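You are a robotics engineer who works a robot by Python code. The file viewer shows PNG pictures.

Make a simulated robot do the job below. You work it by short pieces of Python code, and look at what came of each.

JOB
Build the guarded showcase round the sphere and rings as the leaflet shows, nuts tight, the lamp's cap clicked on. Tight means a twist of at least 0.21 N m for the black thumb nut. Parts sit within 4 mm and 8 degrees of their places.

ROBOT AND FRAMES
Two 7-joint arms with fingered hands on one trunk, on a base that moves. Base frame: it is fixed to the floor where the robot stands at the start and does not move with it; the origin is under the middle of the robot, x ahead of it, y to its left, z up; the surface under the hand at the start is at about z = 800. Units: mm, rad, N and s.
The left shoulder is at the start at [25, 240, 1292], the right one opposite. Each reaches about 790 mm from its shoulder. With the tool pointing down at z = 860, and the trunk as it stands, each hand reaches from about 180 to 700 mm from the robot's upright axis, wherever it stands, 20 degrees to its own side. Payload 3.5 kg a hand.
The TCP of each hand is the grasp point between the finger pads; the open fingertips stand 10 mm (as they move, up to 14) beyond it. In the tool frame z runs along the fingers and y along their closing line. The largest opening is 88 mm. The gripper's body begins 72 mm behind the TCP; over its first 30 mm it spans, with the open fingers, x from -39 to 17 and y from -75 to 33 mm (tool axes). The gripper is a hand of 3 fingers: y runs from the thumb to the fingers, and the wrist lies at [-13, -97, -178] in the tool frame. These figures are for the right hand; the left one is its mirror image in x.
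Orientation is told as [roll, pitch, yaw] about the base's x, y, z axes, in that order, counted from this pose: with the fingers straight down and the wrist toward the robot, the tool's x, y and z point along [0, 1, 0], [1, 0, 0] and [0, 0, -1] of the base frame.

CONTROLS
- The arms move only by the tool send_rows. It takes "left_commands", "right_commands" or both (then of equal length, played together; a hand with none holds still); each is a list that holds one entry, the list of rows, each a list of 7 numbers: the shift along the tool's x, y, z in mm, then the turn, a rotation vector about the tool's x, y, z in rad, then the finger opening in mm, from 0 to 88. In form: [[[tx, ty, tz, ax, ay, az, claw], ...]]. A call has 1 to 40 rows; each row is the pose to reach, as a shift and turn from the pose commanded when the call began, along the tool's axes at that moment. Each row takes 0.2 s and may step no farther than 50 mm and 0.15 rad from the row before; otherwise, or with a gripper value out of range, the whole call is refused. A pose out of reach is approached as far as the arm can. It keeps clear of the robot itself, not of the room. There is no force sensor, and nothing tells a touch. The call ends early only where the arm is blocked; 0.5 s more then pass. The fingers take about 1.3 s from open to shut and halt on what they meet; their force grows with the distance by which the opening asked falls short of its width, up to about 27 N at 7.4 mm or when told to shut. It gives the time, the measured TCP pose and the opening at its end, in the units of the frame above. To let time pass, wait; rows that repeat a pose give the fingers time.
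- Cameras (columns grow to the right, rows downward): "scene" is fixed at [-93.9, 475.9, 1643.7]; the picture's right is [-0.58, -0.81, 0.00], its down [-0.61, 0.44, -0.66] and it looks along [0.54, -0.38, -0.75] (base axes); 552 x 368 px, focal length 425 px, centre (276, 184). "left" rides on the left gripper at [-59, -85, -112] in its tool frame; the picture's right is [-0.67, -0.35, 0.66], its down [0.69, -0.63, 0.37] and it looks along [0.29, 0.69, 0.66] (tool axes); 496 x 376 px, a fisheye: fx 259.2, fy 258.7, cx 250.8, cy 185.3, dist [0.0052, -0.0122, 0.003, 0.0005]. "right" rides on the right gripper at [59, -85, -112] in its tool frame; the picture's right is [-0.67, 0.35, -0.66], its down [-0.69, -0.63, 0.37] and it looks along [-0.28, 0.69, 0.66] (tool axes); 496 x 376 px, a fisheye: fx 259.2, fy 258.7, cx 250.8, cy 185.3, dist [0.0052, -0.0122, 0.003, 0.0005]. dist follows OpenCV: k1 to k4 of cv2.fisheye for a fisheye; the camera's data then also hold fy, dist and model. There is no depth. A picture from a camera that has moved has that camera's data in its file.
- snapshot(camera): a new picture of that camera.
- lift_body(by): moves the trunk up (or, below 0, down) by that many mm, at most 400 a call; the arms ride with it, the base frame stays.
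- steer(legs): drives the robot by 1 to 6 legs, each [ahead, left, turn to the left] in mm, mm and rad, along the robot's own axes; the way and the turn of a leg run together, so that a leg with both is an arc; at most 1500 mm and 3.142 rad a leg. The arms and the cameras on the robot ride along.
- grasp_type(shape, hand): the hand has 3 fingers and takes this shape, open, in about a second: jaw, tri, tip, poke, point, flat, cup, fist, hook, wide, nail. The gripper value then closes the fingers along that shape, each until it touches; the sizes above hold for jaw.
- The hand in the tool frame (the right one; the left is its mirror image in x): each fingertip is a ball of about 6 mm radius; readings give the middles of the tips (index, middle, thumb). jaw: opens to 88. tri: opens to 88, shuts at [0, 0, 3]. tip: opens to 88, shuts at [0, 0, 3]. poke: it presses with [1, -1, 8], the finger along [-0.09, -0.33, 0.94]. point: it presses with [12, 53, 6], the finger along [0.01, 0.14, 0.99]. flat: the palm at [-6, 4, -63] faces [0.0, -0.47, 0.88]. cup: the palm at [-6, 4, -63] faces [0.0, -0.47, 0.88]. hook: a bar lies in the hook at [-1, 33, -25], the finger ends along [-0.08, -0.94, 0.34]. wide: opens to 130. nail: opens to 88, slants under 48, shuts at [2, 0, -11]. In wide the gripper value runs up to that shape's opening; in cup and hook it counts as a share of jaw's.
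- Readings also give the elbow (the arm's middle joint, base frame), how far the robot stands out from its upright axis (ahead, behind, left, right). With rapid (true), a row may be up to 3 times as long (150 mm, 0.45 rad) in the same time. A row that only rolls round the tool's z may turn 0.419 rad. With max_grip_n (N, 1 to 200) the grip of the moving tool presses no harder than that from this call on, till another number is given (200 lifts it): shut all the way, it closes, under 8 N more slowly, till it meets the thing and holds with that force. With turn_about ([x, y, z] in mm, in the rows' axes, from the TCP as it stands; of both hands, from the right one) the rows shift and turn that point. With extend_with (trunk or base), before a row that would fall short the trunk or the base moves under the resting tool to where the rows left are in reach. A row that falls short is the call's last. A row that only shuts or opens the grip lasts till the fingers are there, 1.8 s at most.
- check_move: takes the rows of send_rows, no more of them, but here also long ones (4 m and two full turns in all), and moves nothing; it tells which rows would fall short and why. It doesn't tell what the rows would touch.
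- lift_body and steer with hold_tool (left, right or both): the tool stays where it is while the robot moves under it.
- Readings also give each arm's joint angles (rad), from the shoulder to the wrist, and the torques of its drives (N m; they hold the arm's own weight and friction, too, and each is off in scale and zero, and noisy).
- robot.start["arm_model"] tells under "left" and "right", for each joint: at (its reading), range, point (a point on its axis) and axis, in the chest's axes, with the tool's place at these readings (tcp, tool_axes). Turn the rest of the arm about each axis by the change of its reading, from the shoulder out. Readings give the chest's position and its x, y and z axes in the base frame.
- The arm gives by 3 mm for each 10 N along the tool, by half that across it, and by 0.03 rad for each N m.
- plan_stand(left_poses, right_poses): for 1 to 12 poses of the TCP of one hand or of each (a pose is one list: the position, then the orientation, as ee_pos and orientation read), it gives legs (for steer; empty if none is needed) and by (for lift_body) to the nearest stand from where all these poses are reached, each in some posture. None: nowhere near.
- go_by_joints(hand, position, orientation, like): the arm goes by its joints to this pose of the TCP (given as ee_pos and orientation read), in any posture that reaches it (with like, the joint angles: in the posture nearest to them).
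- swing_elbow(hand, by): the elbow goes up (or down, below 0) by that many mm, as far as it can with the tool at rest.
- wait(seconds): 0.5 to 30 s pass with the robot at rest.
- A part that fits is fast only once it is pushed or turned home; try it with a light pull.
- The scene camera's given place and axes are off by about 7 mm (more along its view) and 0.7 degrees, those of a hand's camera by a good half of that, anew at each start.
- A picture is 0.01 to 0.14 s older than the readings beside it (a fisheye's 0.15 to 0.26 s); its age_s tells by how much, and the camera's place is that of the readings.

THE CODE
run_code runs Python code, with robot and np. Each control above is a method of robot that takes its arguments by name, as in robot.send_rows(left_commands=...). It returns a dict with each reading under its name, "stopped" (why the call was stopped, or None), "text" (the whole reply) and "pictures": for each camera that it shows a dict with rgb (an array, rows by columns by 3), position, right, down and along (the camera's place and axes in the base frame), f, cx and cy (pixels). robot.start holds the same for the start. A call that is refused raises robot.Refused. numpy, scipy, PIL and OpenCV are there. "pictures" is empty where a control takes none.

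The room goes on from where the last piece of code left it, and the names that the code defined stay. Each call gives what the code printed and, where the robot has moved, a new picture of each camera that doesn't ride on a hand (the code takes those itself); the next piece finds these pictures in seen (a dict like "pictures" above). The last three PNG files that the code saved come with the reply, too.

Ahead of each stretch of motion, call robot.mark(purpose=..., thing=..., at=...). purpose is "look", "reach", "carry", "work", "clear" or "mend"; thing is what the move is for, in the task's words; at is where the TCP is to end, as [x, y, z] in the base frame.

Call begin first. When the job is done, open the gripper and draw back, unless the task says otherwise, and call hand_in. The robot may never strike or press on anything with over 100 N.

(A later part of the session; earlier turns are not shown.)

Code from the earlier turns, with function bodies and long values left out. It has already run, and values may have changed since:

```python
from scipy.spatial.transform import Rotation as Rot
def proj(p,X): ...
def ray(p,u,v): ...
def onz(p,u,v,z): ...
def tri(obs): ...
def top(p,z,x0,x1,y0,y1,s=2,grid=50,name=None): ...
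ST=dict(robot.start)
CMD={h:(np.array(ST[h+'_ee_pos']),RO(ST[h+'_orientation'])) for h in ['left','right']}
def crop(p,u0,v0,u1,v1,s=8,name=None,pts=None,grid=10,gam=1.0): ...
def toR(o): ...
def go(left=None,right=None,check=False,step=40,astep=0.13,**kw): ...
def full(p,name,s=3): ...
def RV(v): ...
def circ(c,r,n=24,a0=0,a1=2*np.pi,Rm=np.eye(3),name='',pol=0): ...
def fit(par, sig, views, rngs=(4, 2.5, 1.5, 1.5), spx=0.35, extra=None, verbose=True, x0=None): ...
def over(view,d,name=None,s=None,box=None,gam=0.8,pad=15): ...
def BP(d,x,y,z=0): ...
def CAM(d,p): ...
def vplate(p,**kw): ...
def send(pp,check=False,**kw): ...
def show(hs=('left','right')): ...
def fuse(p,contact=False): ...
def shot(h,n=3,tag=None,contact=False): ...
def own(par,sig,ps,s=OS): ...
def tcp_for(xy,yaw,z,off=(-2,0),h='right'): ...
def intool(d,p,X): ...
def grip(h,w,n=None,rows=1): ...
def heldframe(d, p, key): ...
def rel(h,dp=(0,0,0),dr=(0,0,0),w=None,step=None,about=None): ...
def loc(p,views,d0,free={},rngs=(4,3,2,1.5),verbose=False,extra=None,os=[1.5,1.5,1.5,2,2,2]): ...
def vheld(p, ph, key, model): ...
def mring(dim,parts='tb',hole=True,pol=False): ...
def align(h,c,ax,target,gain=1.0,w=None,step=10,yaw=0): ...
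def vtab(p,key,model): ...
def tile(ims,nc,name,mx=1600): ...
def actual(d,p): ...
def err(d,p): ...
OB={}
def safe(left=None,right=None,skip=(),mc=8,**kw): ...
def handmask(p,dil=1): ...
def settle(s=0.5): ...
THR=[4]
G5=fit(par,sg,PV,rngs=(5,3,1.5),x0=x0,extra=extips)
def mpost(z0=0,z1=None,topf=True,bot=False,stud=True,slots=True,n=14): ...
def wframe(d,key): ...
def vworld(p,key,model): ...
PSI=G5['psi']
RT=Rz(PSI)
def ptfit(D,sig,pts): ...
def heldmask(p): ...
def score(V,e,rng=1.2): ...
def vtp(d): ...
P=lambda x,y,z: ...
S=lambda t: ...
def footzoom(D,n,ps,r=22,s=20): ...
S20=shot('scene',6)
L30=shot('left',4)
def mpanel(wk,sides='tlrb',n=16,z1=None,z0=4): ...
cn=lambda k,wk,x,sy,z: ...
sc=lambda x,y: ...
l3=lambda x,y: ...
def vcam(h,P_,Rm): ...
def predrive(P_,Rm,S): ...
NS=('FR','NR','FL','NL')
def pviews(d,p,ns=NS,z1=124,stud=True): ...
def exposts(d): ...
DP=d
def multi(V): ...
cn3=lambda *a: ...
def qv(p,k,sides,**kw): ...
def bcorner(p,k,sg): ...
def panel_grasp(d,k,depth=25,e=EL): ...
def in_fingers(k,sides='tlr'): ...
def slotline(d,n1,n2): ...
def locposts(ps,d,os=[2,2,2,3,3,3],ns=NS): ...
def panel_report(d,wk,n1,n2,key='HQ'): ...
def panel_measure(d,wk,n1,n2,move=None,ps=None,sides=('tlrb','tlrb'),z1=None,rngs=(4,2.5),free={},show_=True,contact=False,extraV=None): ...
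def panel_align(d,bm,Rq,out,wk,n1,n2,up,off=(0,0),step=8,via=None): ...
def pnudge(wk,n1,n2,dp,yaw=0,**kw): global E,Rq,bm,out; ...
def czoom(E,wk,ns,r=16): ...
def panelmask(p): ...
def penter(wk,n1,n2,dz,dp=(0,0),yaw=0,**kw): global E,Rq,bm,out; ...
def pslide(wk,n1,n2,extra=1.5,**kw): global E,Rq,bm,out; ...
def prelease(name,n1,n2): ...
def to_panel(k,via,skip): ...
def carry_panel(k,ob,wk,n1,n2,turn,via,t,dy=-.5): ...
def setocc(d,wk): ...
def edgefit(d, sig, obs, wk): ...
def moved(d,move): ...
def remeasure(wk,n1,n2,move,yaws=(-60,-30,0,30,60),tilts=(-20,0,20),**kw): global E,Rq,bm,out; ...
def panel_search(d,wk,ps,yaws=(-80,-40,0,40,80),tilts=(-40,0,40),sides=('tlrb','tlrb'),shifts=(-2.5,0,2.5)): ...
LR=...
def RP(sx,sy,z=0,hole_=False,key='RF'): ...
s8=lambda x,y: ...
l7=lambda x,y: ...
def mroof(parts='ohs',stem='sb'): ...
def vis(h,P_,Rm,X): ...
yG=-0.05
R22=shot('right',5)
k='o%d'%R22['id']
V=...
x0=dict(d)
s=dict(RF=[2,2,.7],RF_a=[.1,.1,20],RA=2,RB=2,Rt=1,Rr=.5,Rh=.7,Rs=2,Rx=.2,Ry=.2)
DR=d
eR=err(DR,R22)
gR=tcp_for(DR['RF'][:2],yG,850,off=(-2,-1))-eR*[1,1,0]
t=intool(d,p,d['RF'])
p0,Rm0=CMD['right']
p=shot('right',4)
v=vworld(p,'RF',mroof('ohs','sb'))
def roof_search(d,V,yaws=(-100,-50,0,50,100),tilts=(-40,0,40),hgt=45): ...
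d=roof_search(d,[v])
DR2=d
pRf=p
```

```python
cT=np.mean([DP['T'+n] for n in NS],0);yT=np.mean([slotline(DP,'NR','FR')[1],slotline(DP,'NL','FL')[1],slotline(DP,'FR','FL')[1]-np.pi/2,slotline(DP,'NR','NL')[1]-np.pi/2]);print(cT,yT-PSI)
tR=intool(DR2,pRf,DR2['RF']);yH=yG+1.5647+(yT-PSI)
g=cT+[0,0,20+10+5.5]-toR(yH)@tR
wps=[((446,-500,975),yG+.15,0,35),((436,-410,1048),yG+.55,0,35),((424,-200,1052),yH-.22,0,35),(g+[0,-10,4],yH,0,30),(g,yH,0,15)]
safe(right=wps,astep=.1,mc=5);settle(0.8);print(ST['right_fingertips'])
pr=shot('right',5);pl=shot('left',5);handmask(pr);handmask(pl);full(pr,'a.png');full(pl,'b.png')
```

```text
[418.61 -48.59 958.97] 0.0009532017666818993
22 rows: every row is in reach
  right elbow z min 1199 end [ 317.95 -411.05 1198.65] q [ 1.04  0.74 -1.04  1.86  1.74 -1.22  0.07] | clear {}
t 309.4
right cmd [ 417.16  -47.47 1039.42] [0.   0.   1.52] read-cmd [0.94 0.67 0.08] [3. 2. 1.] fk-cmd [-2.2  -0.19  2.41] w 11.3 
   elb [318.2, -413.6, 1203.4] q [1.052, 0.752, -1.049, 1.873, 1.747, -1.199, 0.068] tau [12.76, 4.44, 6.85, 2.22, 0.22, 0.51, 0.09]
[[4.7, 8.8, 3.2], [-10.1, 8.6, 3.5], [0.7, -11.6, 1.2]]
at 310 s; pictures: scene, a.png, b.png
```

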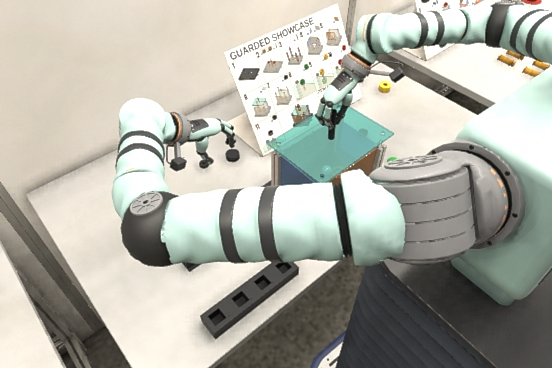

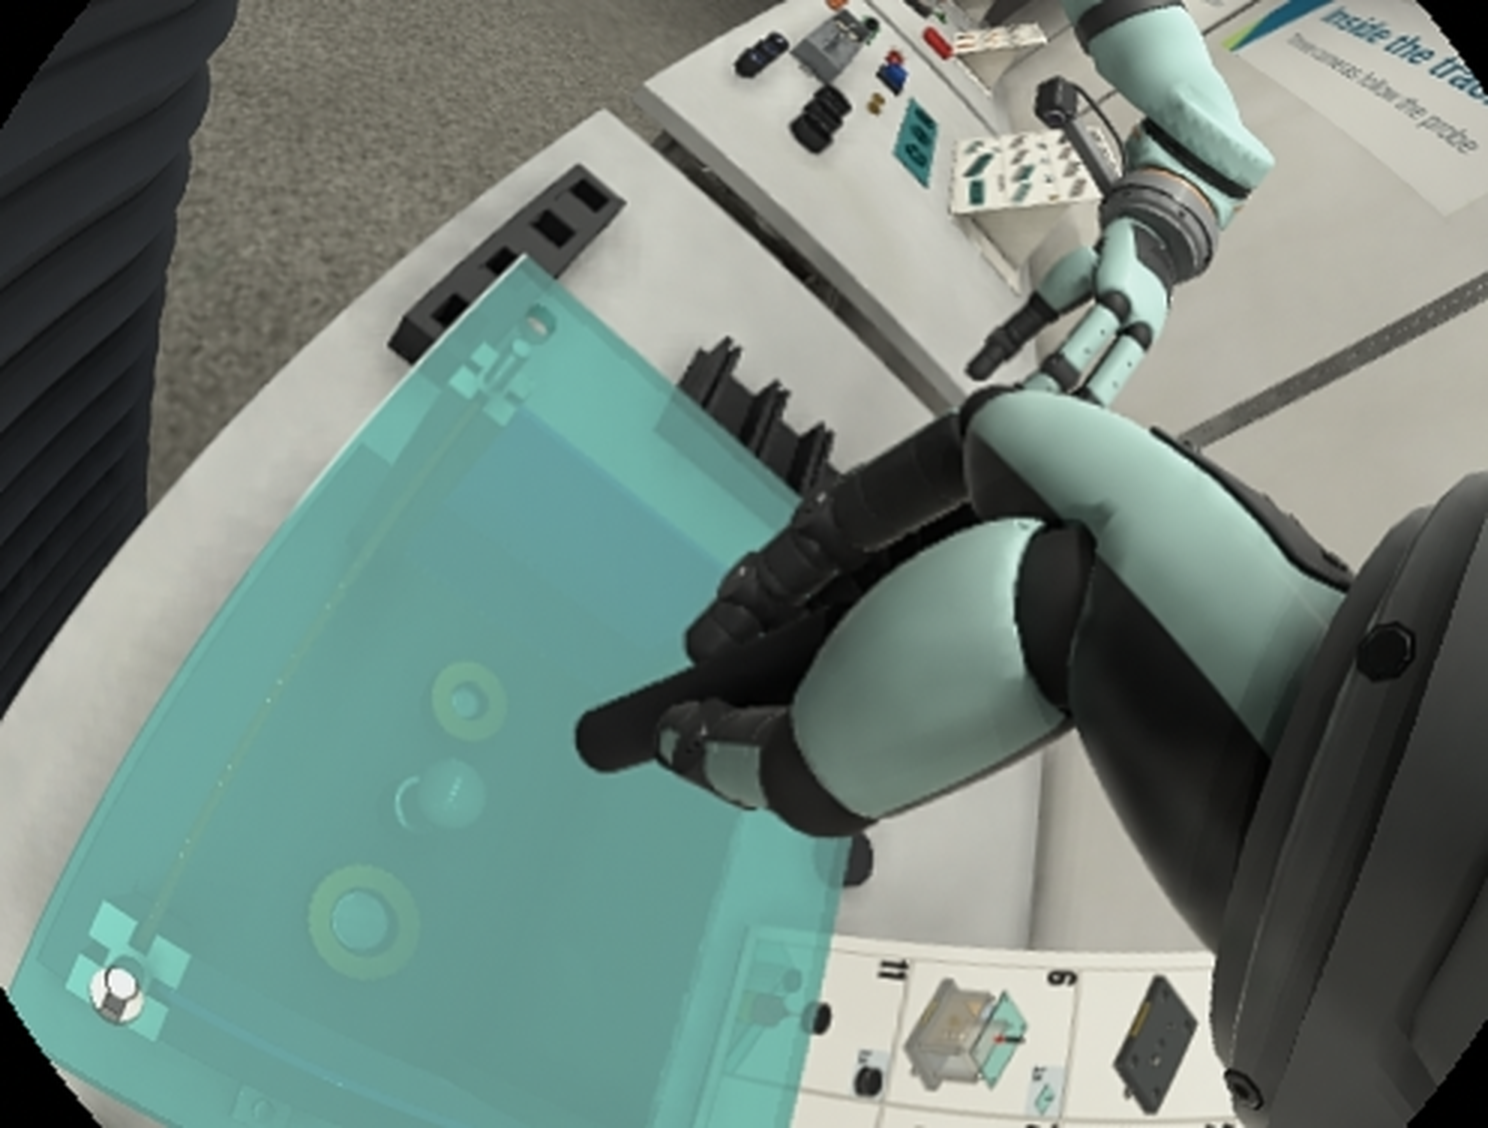

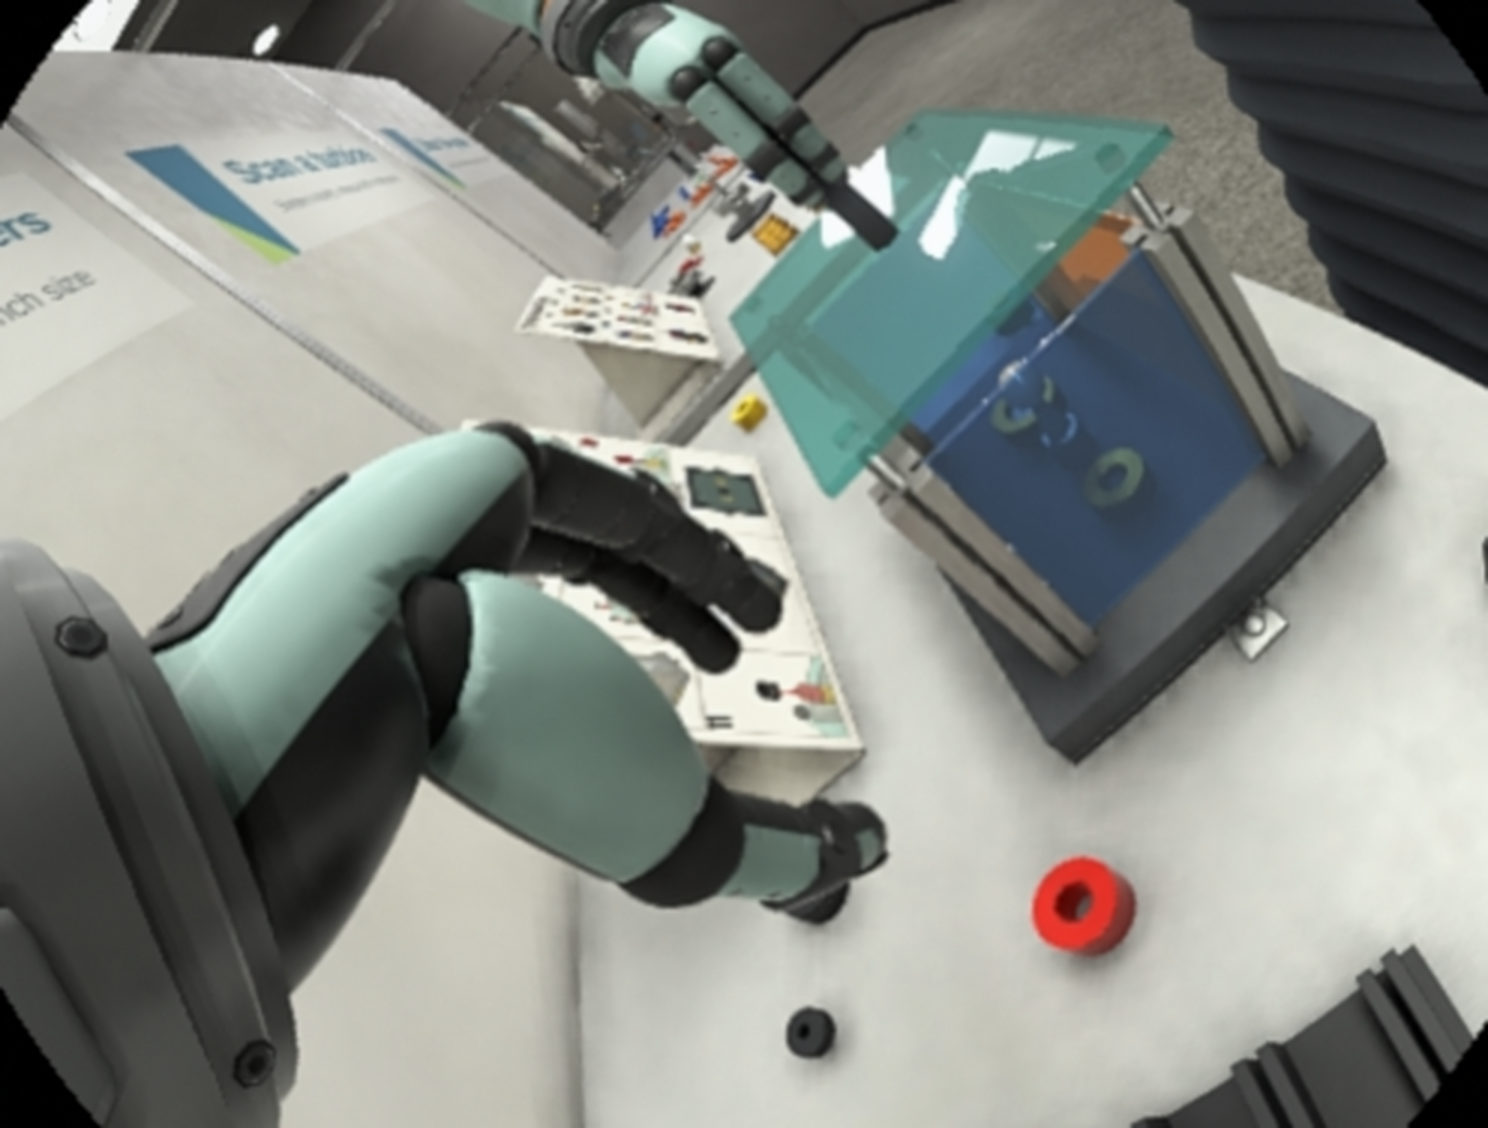

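```python
SG=dict(FR=(1,-1),NR=(-1,-1),FL=(1,1),NL=(-1,1))
def toponly(p,n,stud=True):
    def m(d,cam,c,Rm):
        e=dict(d);e['_vis']={cam['id']:[False]*4};o=mpost(stud=False,n=4)(e,cam,c,Rm)
        if stud:o.append(circ(c+Rm[:,2]*19.6,3.7,10))
        for c_ in o:c_.own='post'+n
        return o
    return vworld(p,'T'+n,m)
def roof_report(d):
    c,Rq=wframe(d,'RF');out={}
    for n,(sx,sy) in SG.items():
        q=c+Rq@[sx*70.05,sy*100.05,-d['Rt']];cp,Rp=wframe(d,'T'+n);o=RT.T@(q-cp-Rp[:,2]*20);out[n]=o;print(' hole',n,np.round(o,2))
    m=np.mean(list(out.values()),0);yw=sum(np.cross([SG[n][0]*70,SG[n][1]*100],out[n][:2]) for n in SG)/4/(70**2+100**2)
    print(' mean',np.round(m,2),'yaw',round(yw*1000,1),'tilt',np.round(RT.T@Rq[:,2]*1000)[:2]);return m,yw,Rq
def roof_measure(d,move=None,ps=None,search=False,rngs=(3,2),contact=False,free={}):
    if ps is None:
        pr=shot('right',5,contact=contact);pl=shot('left',5);handmask(pr);handmask(pl);ps=[pr,pl]
    pr,pl=ps;d=dict(d)
    if move is not None:
        (pa,Ra),(pb_,Rb)=move;c,Rq=wframe(d,'RF');Q=Rb@Ra.T;d['RF']=pb_+Q@(c-pa);Rn=Q@Rq
        rv=np.cross([0,0,1.],Rn[:,2]);d['RF_a']=np.r_[rv[:2],Rot.from_matrix(RV(rv).T@Rn@RT.T).as_rotvec()[2]]*1000
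    d['_c']=np.array(d['RF']);THR[0]=3
    d=locposts([pl],d,ns=('NL','FL'));VT=[toponly(pr,'NR'),toponly(pr,'NL')];d=loc(pr,VT,d,os=[2,2,1.5,3,3,3],rngs=(4,2.5,1.5))
    V=[vworld(pr,'RF',mroof('ohs','sb')),vworld(pl,'RF',mroof('os','sb'))]
    d=roof_search(d,V,(-50,0,50),(-25,0,25)) if search else fit(d,dict(RF=3,RF_a=[30,30,40]),V,rngs=rngs,verbose=False)
    x0=dict(d);s=dict(RF=2,RF_a=[30,30,30],**free);own(d,s,ps,[2,2,2,3,3,3])
    d=fit(d,s,V+VT+pviews(x0,pl,('NL','FL'))+[vplate(pl,pegs='',centre=False,holes=())],rngs=(1.5,1.2),x0=x0,verbose=False);THR[0]=4
    print('err',err(d,pr),'roof in tool',intool(d,pr,d['RF']),{k:np.round(d[k],2) for k in free});r=roof_report(d)
    tile([over(multi([V[0]]+VT),d,pad=4),over(multi([V[1]]+pviews(d,pl,('NL','FL'))),d,pad=4)],2,'a.png');d['_ps']=ps
    ims=[]
    for n in('NR','NL'):
        uv=proj(CAM(d,pr),d['T'+n]+[0,0,18]);ims.append(over(multi([V[0]]+VT),d,box=(uv[0]-22,uv[1]-22,uv[0]+22,uv[1]+22),s=14))
    tile(ims,2,'b.png');return (d,)+r
d=dict(DR);d.update({k:DP[k] for k in DP if k[0]=='T' and k[1:3] in NS});d['RF']=pr['P']+pr['Rm']@tR;d['RF_a']=np.zeros(3)
F,mR,ywR,RqR=roof_measure(d,ps=[pr,pl],search=True,free=dict(Rt=1))
```

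```text
score 130
err [0.89 0.03 0.16] roof in tool [-0.59 -1.38 45.61] {'Rt': np.float64(5.83)}
 hole FR [0.63 0.22 8.71]
 hole NR [ 0.33 -0.57 13.32]
 hole FL [-0.74  0.3   5.06]
 hole NL [-1.01 -0.28  9.6 ]
 mean [-0.2  -0.08  9.17] yaw 6.2 tilt [26. 19.]
at 310 s; pictures: a.png, b.png
```

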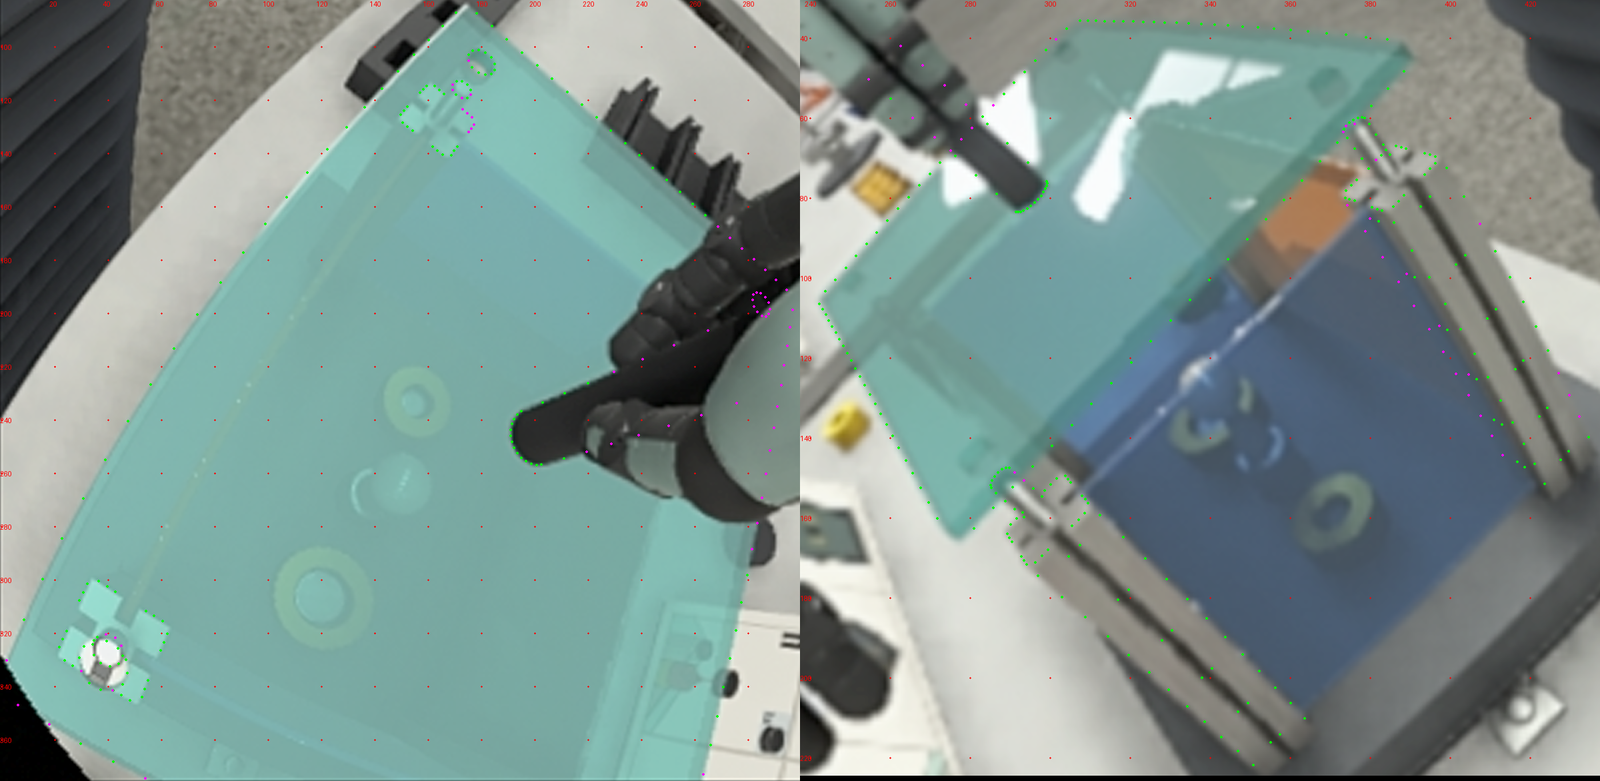

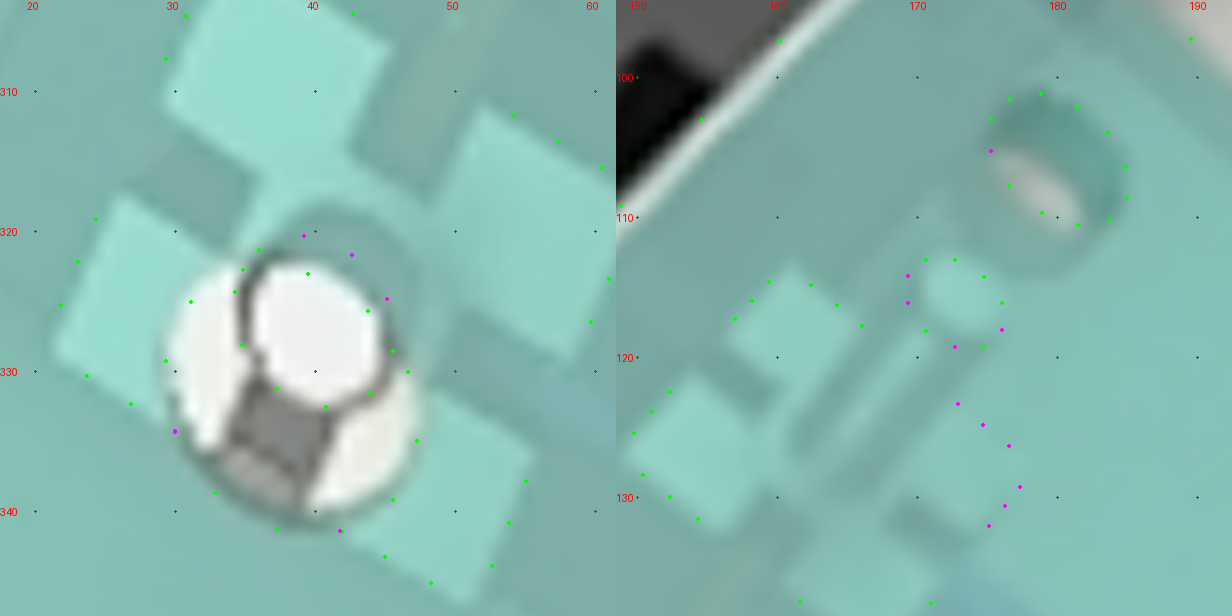

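```python
F['Rt']=5.9
def roof_align(up,step=4,gain=1.):
    global F,mR,ywR,RqR
    c,Rq=wframe(F,'RF');cb=c-Rq[:,2]*F['Rt'];old=CMD['right']
    go(right=[align('right',cb,Rq[:,2],cb+RT@[-mR[0]*gain,-mR[1]*gain,up-mR[2]],yaw=-ywR*gain,step=step)]);settle(.7)
    F,mR,ywR,RqR=roof_measure(F,(old,CMD['right']));print(ST['right_fingertips'])
roof_align(2.2)
```

```text
t 311.2
right cmd [ 416.1   -48.48 1032.42] [-0.02 -0.02  1.51] read-cmd [-0.   -0.32  0.88] [ 1.  5. -2.] fk-cmd [-1.78 -0.42  2.72] w 11.2 
   elb [311.8, -417.4, 1197.4] q [1.019, 0.759, -1.044, 1.894, 1.691, -1.166, 0.065] tau [11.79, 3.92, 7.22, 2.0, 0.12, 0.68, 0.07]
err [ 0.13  0.62 -0.01] roof in tool [-0.31 -1.47 45.59] {}
 hole FR [-0.72  0.55  1.04]
 hole NR [-1.07  0.19  3.41]
 hole FL [-1.37  0.67  0.53]
 hole NL [-1.69  0.52  2.84]
 mean [-1.21  0.48  1.96] yaw 2.7 tilt [10.  4.]
[[4.7, 8.8, 3.2], [-10.1, 8.6, 3.5], [0.7, -11.6, 1.2]]
at 312 s; pictures: scene, a.png, b.png
```

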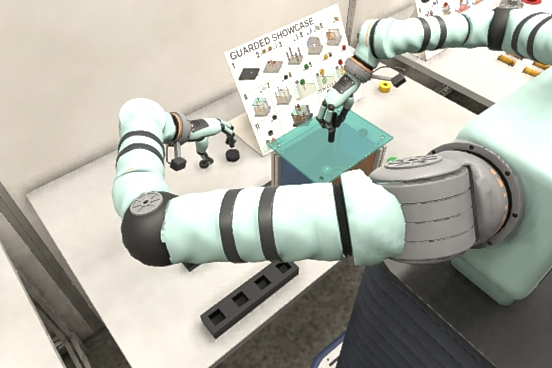

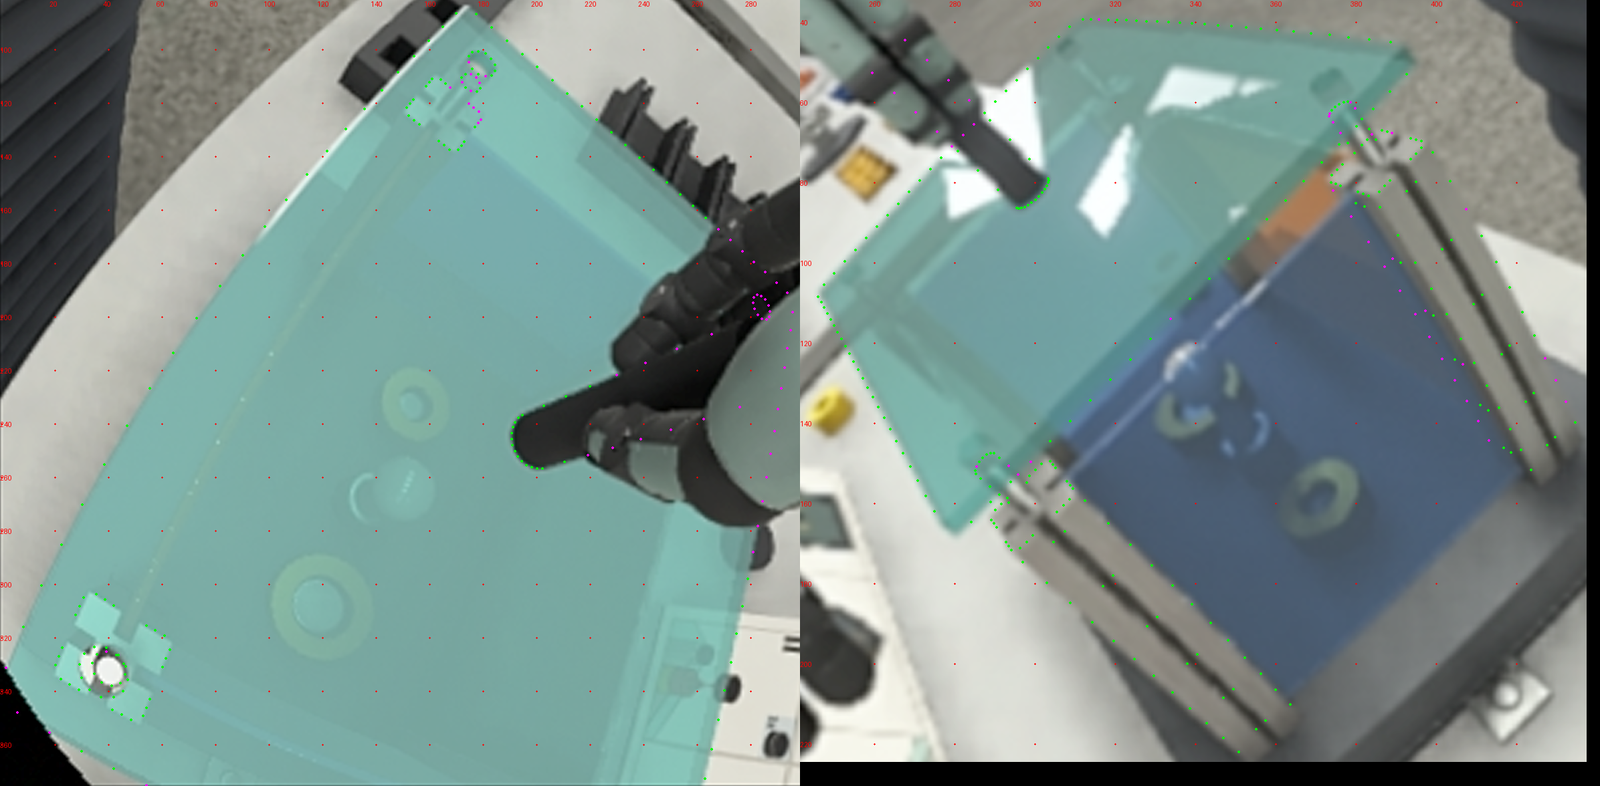

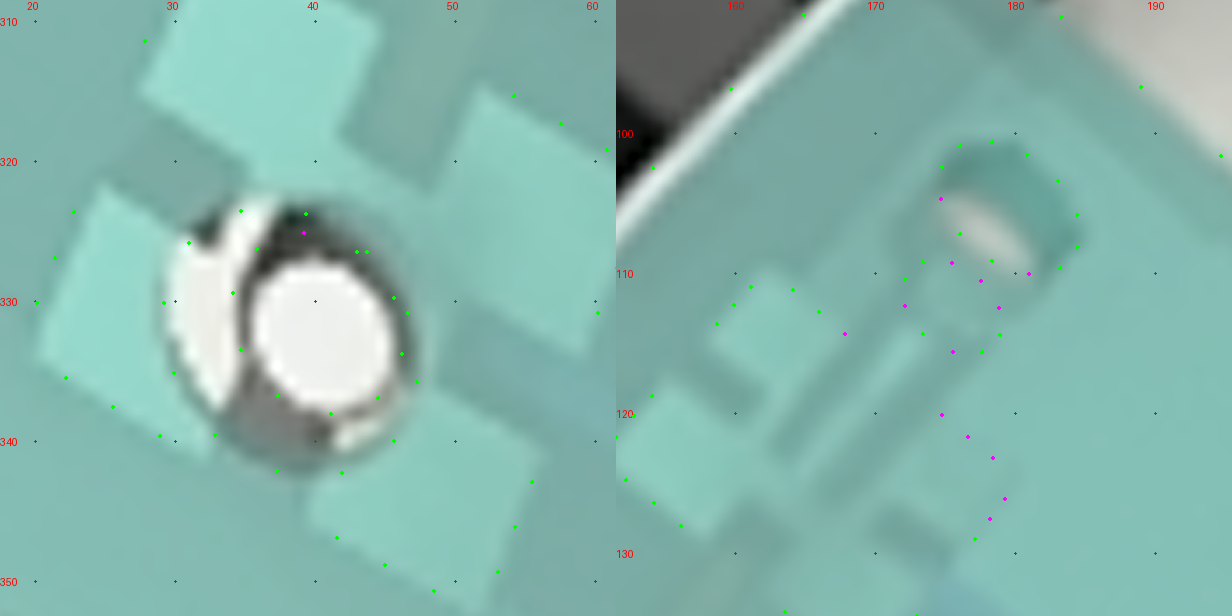

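```python
c,Rq=wframe(F,'RF');cb=c-Rq[:,2]*F['Rt'];old=CMD['right']
a=align('right',cb,Rq[:,2],cb+RT@[-mR[0],-mR[1]*.9,0],gain=.8,yaw=-ywR)
send({'right':[(a[0],a[1],0.),(a[0]-[0,0,1.5],a[1],0.),(a[0]-[0,0,4],a[1],0.),(a[0]-[0,0,7],a[1],0.)]});settle();show(['right'])
F,mR,ywR,RqR=roof_measure(F,(old,CMD['right']),contact=True)
```

```text
t 313.5
right cmd [ 416.93  -48.98 1025.41] [-0.03 -0.03  1.51] read-cmd [-0.23 -0.12 -0.01] [-0.  2. -1.] fk-cmd [-3.37 -0.43  1.52] w 11.2 
   elb [307.7, -420.3, 1191.4] q [1.0, 0.756, -1.049, 1.895, 1.662, -1.152, 0.054] tau [12.14, 4.18, 6.67, 2.2, 0.11, 0.58, 0.11]
err [-0.59  0.46 -0.86] roof in tool [-0.43 -1.53 45.65] {}
 hole FR [-0.41 -0.48 -6.01]
 hole NR [-0.76 -0.39 -4.92]
 hole FL [-0.41 -0.37 -6.96]
 hole NL [-0.73 -0.06 -5.93]
 mean [-0.58 -0.32 -5.96] yaw -0.5 tilt [1. 6.]
at 314 s; pictures: scene, a.png, b.png
```

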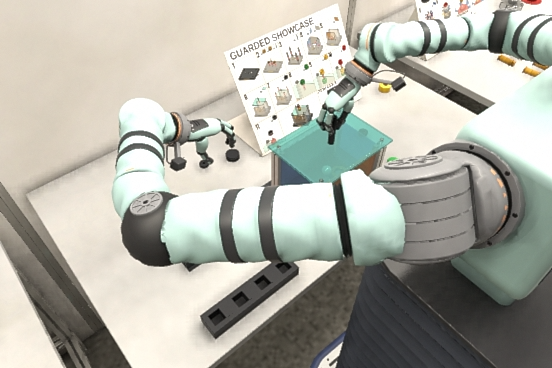

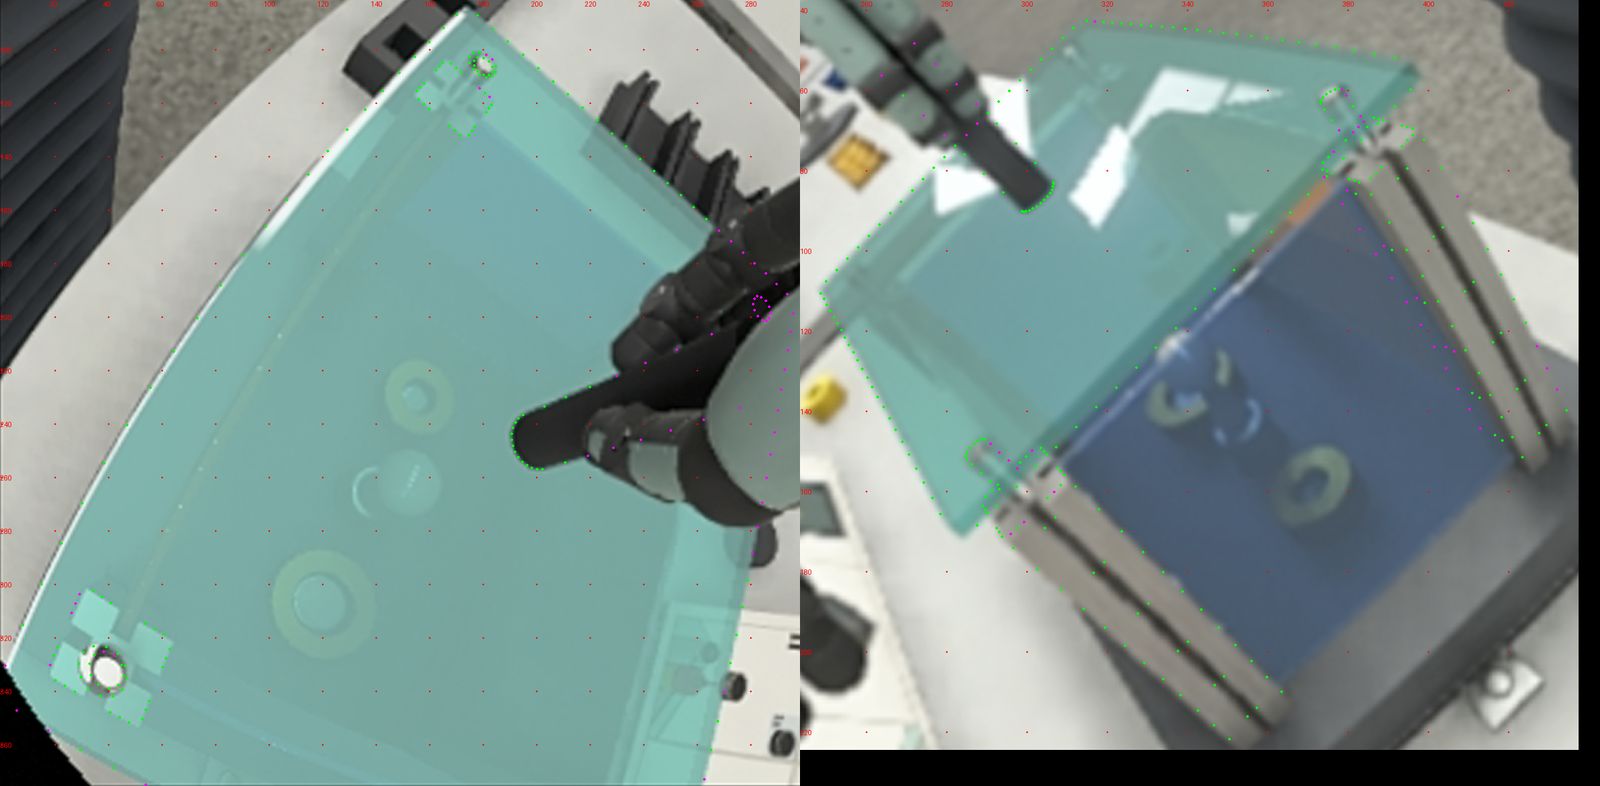

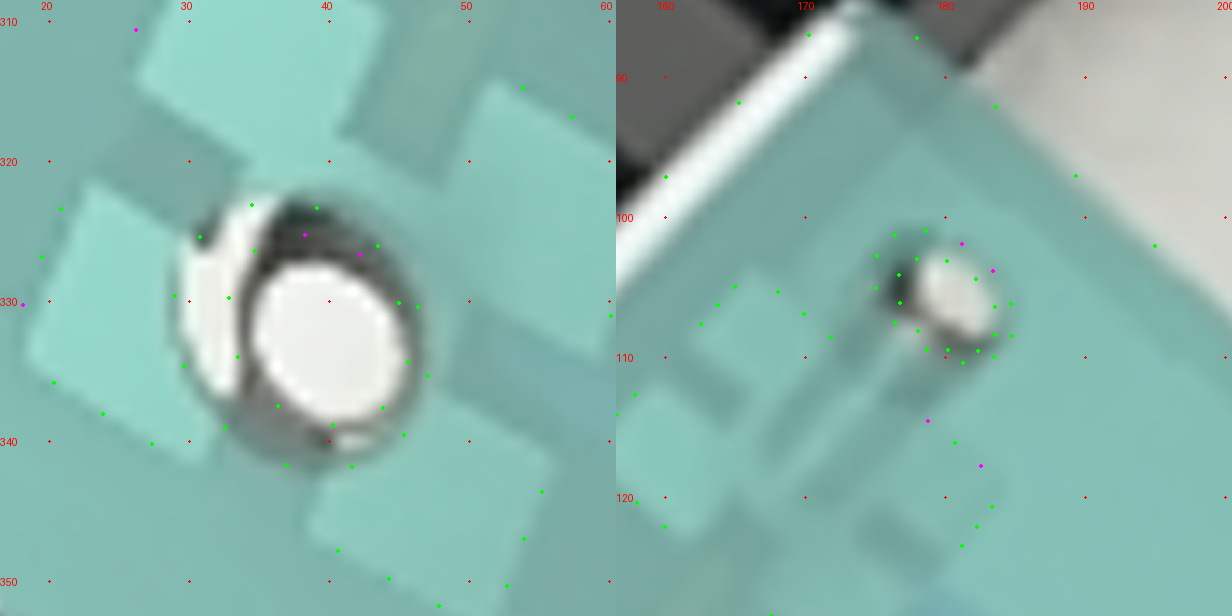

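```python
import inspect
old=CMD['right']
robot.mark(purpose='carry',thing='roof',at=[417.4,-48.7,1010.0])
r=go(right=[rel('right',(0.3,0.2,-8),step=5),rel('right',(0.5,0.3,-15.2),step=4)])
settle()
show(['right'])
o=roof_measure(F,(old,(CMD['right'][0]+[0,0,1],CMD['right'][1])),contact=True)
```

```text
t 314.9
right cmd [ 417.43  -48.68 1010.21] [-0.03 -0.03  1.51] read-cmd [0.27 1.18 1.39] [-0. -0.  2.] fk-cmd [-3.33 -0.22  2.23] w 11.3 
   elb [304.7, -416.6, 1182.7] q [0.974, 0.74, -1.058, 1.871, 1.637, -1.133, 0.023] tau [11.51, 3.98, 5.73, 1.64, 0.18, 0.35, 0.17]
t 315.4
right cmd [ 417.43  -48.68 1010.21] [-0.03 -0.03  1.51] read-cmd [0.27 1.08 1.39] [1. 2. 1.] fk-cmd [-2.28 -0.4   2.57] w 11.3 
   elb [304.7, -416.6, 1182.7] q [0.976, 0.74, -1.058, 1.869, 1.637, -1.133, 0.023] tau [10.83, 4.58, 5.89, 1.64, -0.03, 0.37, 0.07]
err [ 0.17  0.19 -0.04] roof in tool [-0.39 -1.37 45.19] {}
 hole FR [  0.87  -0.3  -20.58]
 hole NR [  0.52  -0.21 -20.1 ]
 hole FL [  0.87  -0.19 -19.63]
 hole NL [  0.55   0.12 -19.21]
 mean [  0.7   -0.15 -19.88] yaw -0.5 tilt [-3. -4.]
at 315 s; pictures: scene, a.png, b.png
```

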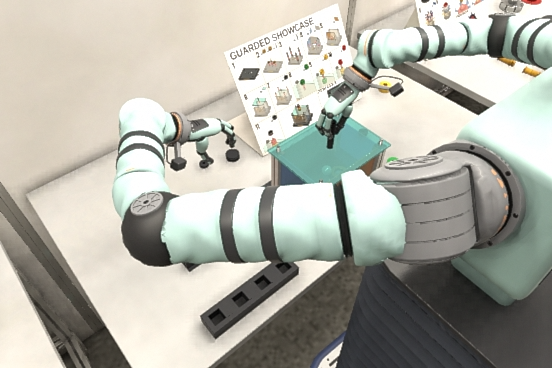

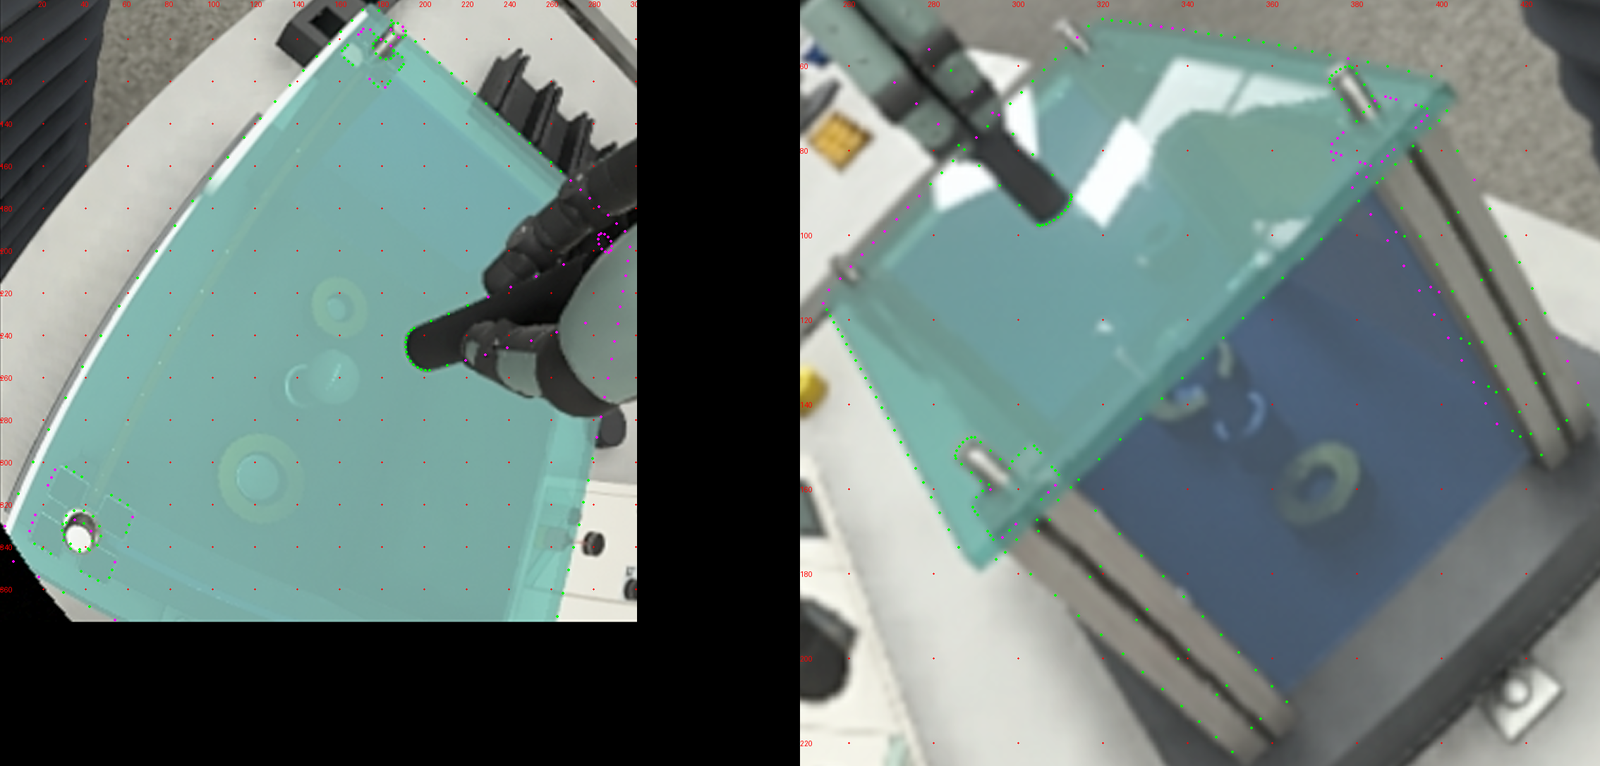

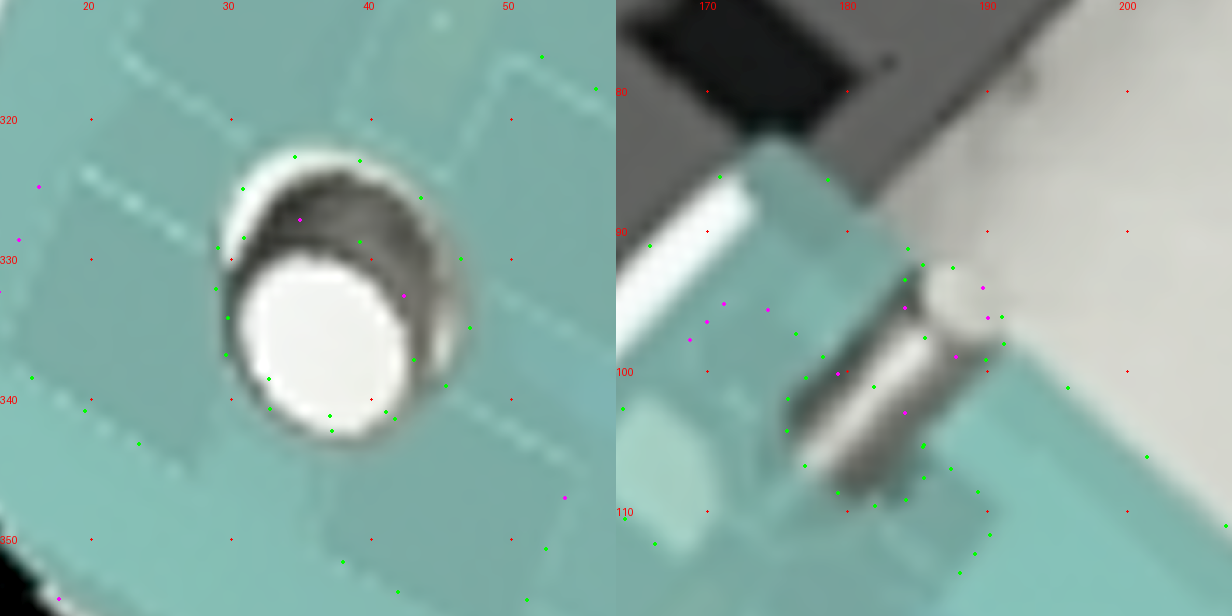

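```python
F=o[0]
robot.mark(purpose='clear',thing='roof',at=[417.4,-48.7,1070.0])
grip('right',44,200)
settle()
pr=shot('right',3,tag='roofrel');pl=shot('left',3)
tile([full(pr,s=2) if 's' in inspect.signature(full).parameters else full(pr),full(pl)],2,'a.png') if False else None
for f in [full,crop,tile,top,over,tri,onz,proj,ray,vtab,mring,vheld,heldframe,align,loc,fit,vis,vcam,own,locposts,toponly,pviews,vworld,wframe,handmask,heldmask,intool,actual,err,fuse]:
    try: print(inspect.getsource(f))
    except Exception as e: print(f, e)
```

```text
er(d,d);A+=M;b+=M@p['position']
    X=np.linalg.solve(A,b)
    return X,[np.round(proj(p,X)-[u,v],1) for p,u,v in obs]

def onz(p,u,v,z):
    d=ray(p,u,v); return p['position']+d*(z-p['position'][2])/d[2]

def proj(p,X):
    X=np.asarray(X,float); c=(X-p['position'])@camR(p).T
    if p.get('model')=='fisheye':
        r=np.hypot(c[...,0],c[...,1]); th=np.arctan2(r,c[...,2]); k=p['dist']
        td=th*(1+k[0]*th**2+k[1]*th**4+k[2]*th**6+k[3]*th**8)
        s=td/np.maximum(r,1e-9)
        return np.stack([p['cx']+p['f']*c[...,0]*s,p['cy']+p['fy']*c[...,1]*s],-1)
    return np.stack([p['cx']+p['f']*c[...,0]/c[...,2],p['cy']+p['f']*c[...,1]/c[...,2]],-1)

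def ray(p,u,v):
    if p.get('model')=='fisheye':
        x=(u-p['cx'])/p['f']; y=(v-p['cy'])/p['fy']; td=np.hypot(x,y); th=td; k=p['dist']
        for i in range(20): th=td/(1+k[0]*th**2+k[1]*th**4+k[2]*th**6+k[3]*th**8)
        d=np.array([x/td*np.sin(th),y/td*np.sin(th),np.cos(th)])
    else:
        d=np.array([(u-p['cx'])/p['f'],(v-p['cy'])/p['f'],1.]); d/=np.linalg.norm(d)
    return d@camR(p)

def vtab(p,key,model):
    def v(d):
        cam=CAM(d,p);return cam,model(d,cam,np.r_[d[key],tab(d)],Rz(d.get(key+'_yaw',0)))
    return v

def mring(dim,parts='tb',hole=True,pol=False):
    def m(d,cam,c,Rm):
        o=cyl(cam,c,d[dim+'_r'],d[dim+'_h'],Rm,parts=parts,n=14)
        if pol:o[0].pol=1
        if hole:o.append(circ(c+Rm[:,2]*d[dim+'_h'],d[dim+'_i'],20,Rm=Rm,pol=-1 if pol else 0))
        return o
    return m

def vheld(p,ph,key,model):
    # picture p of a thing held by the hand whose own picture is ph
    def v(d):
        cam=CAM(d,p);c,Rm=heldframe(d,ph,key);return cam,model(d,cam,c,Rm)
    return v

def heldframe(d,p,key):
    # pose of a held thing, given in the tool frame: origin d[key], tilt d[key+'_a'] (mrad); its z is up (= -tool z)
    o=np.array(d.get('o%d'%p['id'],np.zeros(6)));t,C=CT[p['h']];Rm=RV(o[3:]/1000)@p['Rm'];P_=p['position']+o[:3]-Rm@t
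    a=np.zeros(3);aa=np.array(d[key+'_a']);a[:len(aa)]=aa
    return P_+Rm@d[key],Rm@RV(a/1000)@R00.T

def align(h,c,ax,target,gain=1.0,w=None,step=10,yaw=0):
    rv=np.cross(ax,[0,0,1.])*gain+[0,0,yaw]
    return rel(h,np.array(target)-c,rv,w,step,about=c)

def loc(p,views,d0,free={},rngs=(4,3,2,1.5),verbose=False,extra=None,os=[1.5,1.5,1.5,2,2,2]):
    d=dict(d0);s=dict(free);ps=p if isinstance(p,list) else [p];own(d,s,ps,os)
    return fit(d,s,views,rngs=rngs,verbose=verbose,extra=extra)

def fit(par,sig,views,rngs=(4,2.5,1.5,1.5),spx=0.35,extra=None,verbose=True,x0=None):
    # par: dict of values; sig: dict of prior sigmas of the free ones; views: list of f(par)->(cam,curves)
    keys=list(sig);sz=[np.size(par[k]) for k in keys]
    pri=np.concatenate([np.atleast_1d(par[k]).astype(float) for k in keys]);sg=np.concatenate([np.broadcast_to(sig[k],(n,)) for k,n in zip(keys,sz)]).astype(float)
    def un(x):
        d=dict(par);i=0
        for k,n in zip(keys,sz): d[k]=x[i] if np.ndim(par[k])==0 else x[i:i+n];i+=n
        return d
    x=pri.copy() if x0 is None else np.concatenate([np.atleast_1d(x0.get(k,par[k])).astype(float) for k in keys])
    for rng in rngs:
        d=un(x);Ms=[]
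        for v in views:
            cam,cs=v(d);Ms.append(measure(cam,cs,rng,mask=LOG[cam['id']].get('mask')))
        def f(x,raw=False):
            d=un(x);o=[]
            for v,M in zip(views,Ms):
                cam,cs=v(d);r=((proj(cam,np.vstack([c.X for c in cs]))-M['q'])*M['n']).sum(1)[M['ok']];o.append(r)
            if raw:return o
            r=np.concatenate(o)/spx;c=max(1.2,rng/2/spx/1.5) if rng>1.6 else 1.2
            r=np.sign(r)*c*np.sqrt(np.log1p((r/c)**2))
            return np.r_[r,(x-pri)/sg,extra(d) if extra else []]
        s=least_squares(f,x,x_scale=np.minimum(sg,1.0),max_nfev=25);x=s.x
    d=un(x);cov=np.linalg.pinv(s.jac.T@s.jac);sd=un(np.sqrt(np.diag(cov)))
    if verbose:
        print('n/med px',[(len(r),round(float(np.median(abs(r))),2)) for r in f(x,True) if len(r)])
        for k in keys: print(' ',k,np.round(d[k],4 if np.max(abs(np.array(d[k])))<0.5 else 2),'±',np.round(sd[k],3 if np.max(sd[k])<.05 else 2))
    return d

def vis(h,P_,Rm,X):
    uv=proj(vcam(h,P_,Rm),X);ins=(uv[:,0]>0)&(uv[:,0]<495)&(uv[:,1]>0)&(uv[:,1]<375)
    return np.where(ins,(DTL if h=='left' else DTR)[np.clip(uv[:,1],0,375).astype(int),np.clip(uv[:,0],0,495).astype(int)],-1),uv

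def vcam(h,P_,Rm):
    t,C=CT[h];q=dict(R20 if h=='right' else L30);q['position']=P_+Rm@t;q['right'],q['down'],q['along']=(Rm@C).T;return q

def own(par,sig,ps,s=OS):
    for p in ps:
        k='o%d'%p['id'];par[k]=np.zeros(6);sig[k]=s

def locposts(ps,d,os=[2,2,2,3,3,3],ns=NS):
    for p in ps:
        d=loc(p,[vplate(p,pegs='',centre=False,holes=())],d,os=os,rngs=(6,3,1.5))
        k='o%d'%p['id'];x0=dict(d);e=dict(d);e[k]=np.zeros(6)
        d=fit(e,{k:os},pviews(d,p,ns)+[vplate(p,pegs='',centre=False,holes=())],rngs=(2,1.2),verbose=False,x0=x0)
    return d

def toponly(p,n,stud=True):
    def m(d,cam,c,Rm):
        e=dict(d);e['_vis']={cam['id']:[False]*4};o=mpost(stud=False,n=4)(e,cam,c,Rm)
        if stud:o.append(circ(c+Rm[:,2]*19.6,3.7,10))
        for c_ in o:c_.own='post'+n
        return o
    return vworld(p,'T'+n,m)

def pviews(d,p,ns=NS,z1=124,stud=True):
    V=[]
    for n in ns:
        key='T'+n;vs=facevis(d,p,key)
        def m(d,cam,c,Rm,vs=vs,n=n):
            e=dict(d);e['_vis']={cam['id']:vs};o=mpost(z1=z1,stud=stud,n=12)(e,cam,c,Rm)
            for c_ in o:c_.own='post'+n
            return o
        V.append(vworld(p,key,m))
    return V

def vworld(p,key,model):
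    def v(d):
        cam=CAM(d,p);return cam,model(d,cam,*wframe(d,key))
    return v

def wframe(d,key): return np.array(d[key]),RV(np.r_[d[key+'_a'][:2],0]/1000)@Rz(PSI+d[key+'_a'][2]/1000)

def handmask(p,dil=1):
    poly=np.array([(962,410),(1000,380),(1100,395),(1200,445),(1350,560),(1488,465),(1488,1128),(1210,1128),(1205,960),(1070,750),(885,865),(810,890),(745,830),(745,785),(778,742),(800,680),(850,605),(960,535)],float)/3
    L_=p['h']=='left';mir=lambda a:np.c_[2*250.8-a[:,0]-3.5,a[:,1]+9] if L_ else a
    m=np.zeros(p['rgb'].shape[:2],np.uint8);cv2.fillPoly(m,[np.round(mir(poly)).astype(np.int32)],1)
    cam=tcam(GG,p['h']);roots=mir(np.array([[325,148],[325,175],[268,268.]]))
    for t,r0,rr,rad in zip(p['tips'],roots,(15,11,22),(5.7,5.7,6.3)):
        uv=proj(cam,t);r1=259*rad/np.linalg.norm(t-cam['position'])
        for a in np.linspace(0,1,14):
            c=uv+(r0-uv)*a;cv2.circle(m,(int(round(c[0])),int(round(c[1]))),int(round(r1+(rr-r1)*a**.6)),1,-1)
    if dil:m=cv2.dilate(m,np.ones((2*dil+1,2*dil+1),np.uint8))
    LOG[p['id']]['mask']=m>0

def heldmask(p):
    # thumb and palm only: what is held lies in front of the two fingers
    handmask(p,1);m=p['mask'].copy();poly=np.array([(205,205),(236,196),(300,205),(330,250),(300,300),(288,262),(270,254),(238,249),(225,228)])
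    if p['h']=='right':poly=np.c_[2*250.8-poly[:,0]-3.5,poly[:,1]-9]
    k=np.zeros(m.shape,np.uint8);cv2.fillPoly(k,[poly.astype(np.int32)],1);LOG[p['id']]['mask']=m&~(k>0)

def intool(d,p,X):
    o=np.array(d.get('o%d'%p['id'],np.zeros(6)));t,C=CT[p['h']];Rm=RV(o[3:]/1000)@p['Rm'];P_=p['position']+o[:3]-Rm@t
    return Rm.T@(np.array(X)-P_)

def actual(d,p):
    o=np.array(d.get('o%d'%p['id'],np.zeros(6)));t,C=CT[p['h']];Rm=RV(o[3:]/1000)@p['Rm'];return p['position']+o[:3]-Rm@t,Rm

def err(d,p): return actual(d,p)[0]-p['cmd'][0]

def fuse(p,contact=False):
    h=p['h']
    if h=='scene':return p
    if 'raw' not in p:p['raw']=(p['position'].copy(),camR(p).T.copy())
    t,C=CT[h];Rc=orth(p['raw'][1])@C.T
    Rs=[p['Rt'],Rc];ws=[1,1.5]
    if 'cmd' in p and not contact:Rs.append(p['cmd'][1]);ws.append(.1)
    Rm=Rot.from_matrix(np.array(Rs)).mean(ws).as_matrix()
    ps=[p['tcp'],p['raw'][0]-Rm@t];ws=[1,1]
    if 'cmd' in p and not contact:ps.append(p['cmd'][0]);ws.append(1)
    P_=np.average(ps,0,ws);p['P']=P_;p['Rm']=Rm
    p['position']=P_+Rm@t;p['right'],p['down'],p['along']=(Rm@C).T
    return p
at 317 s; pictures: scene
```

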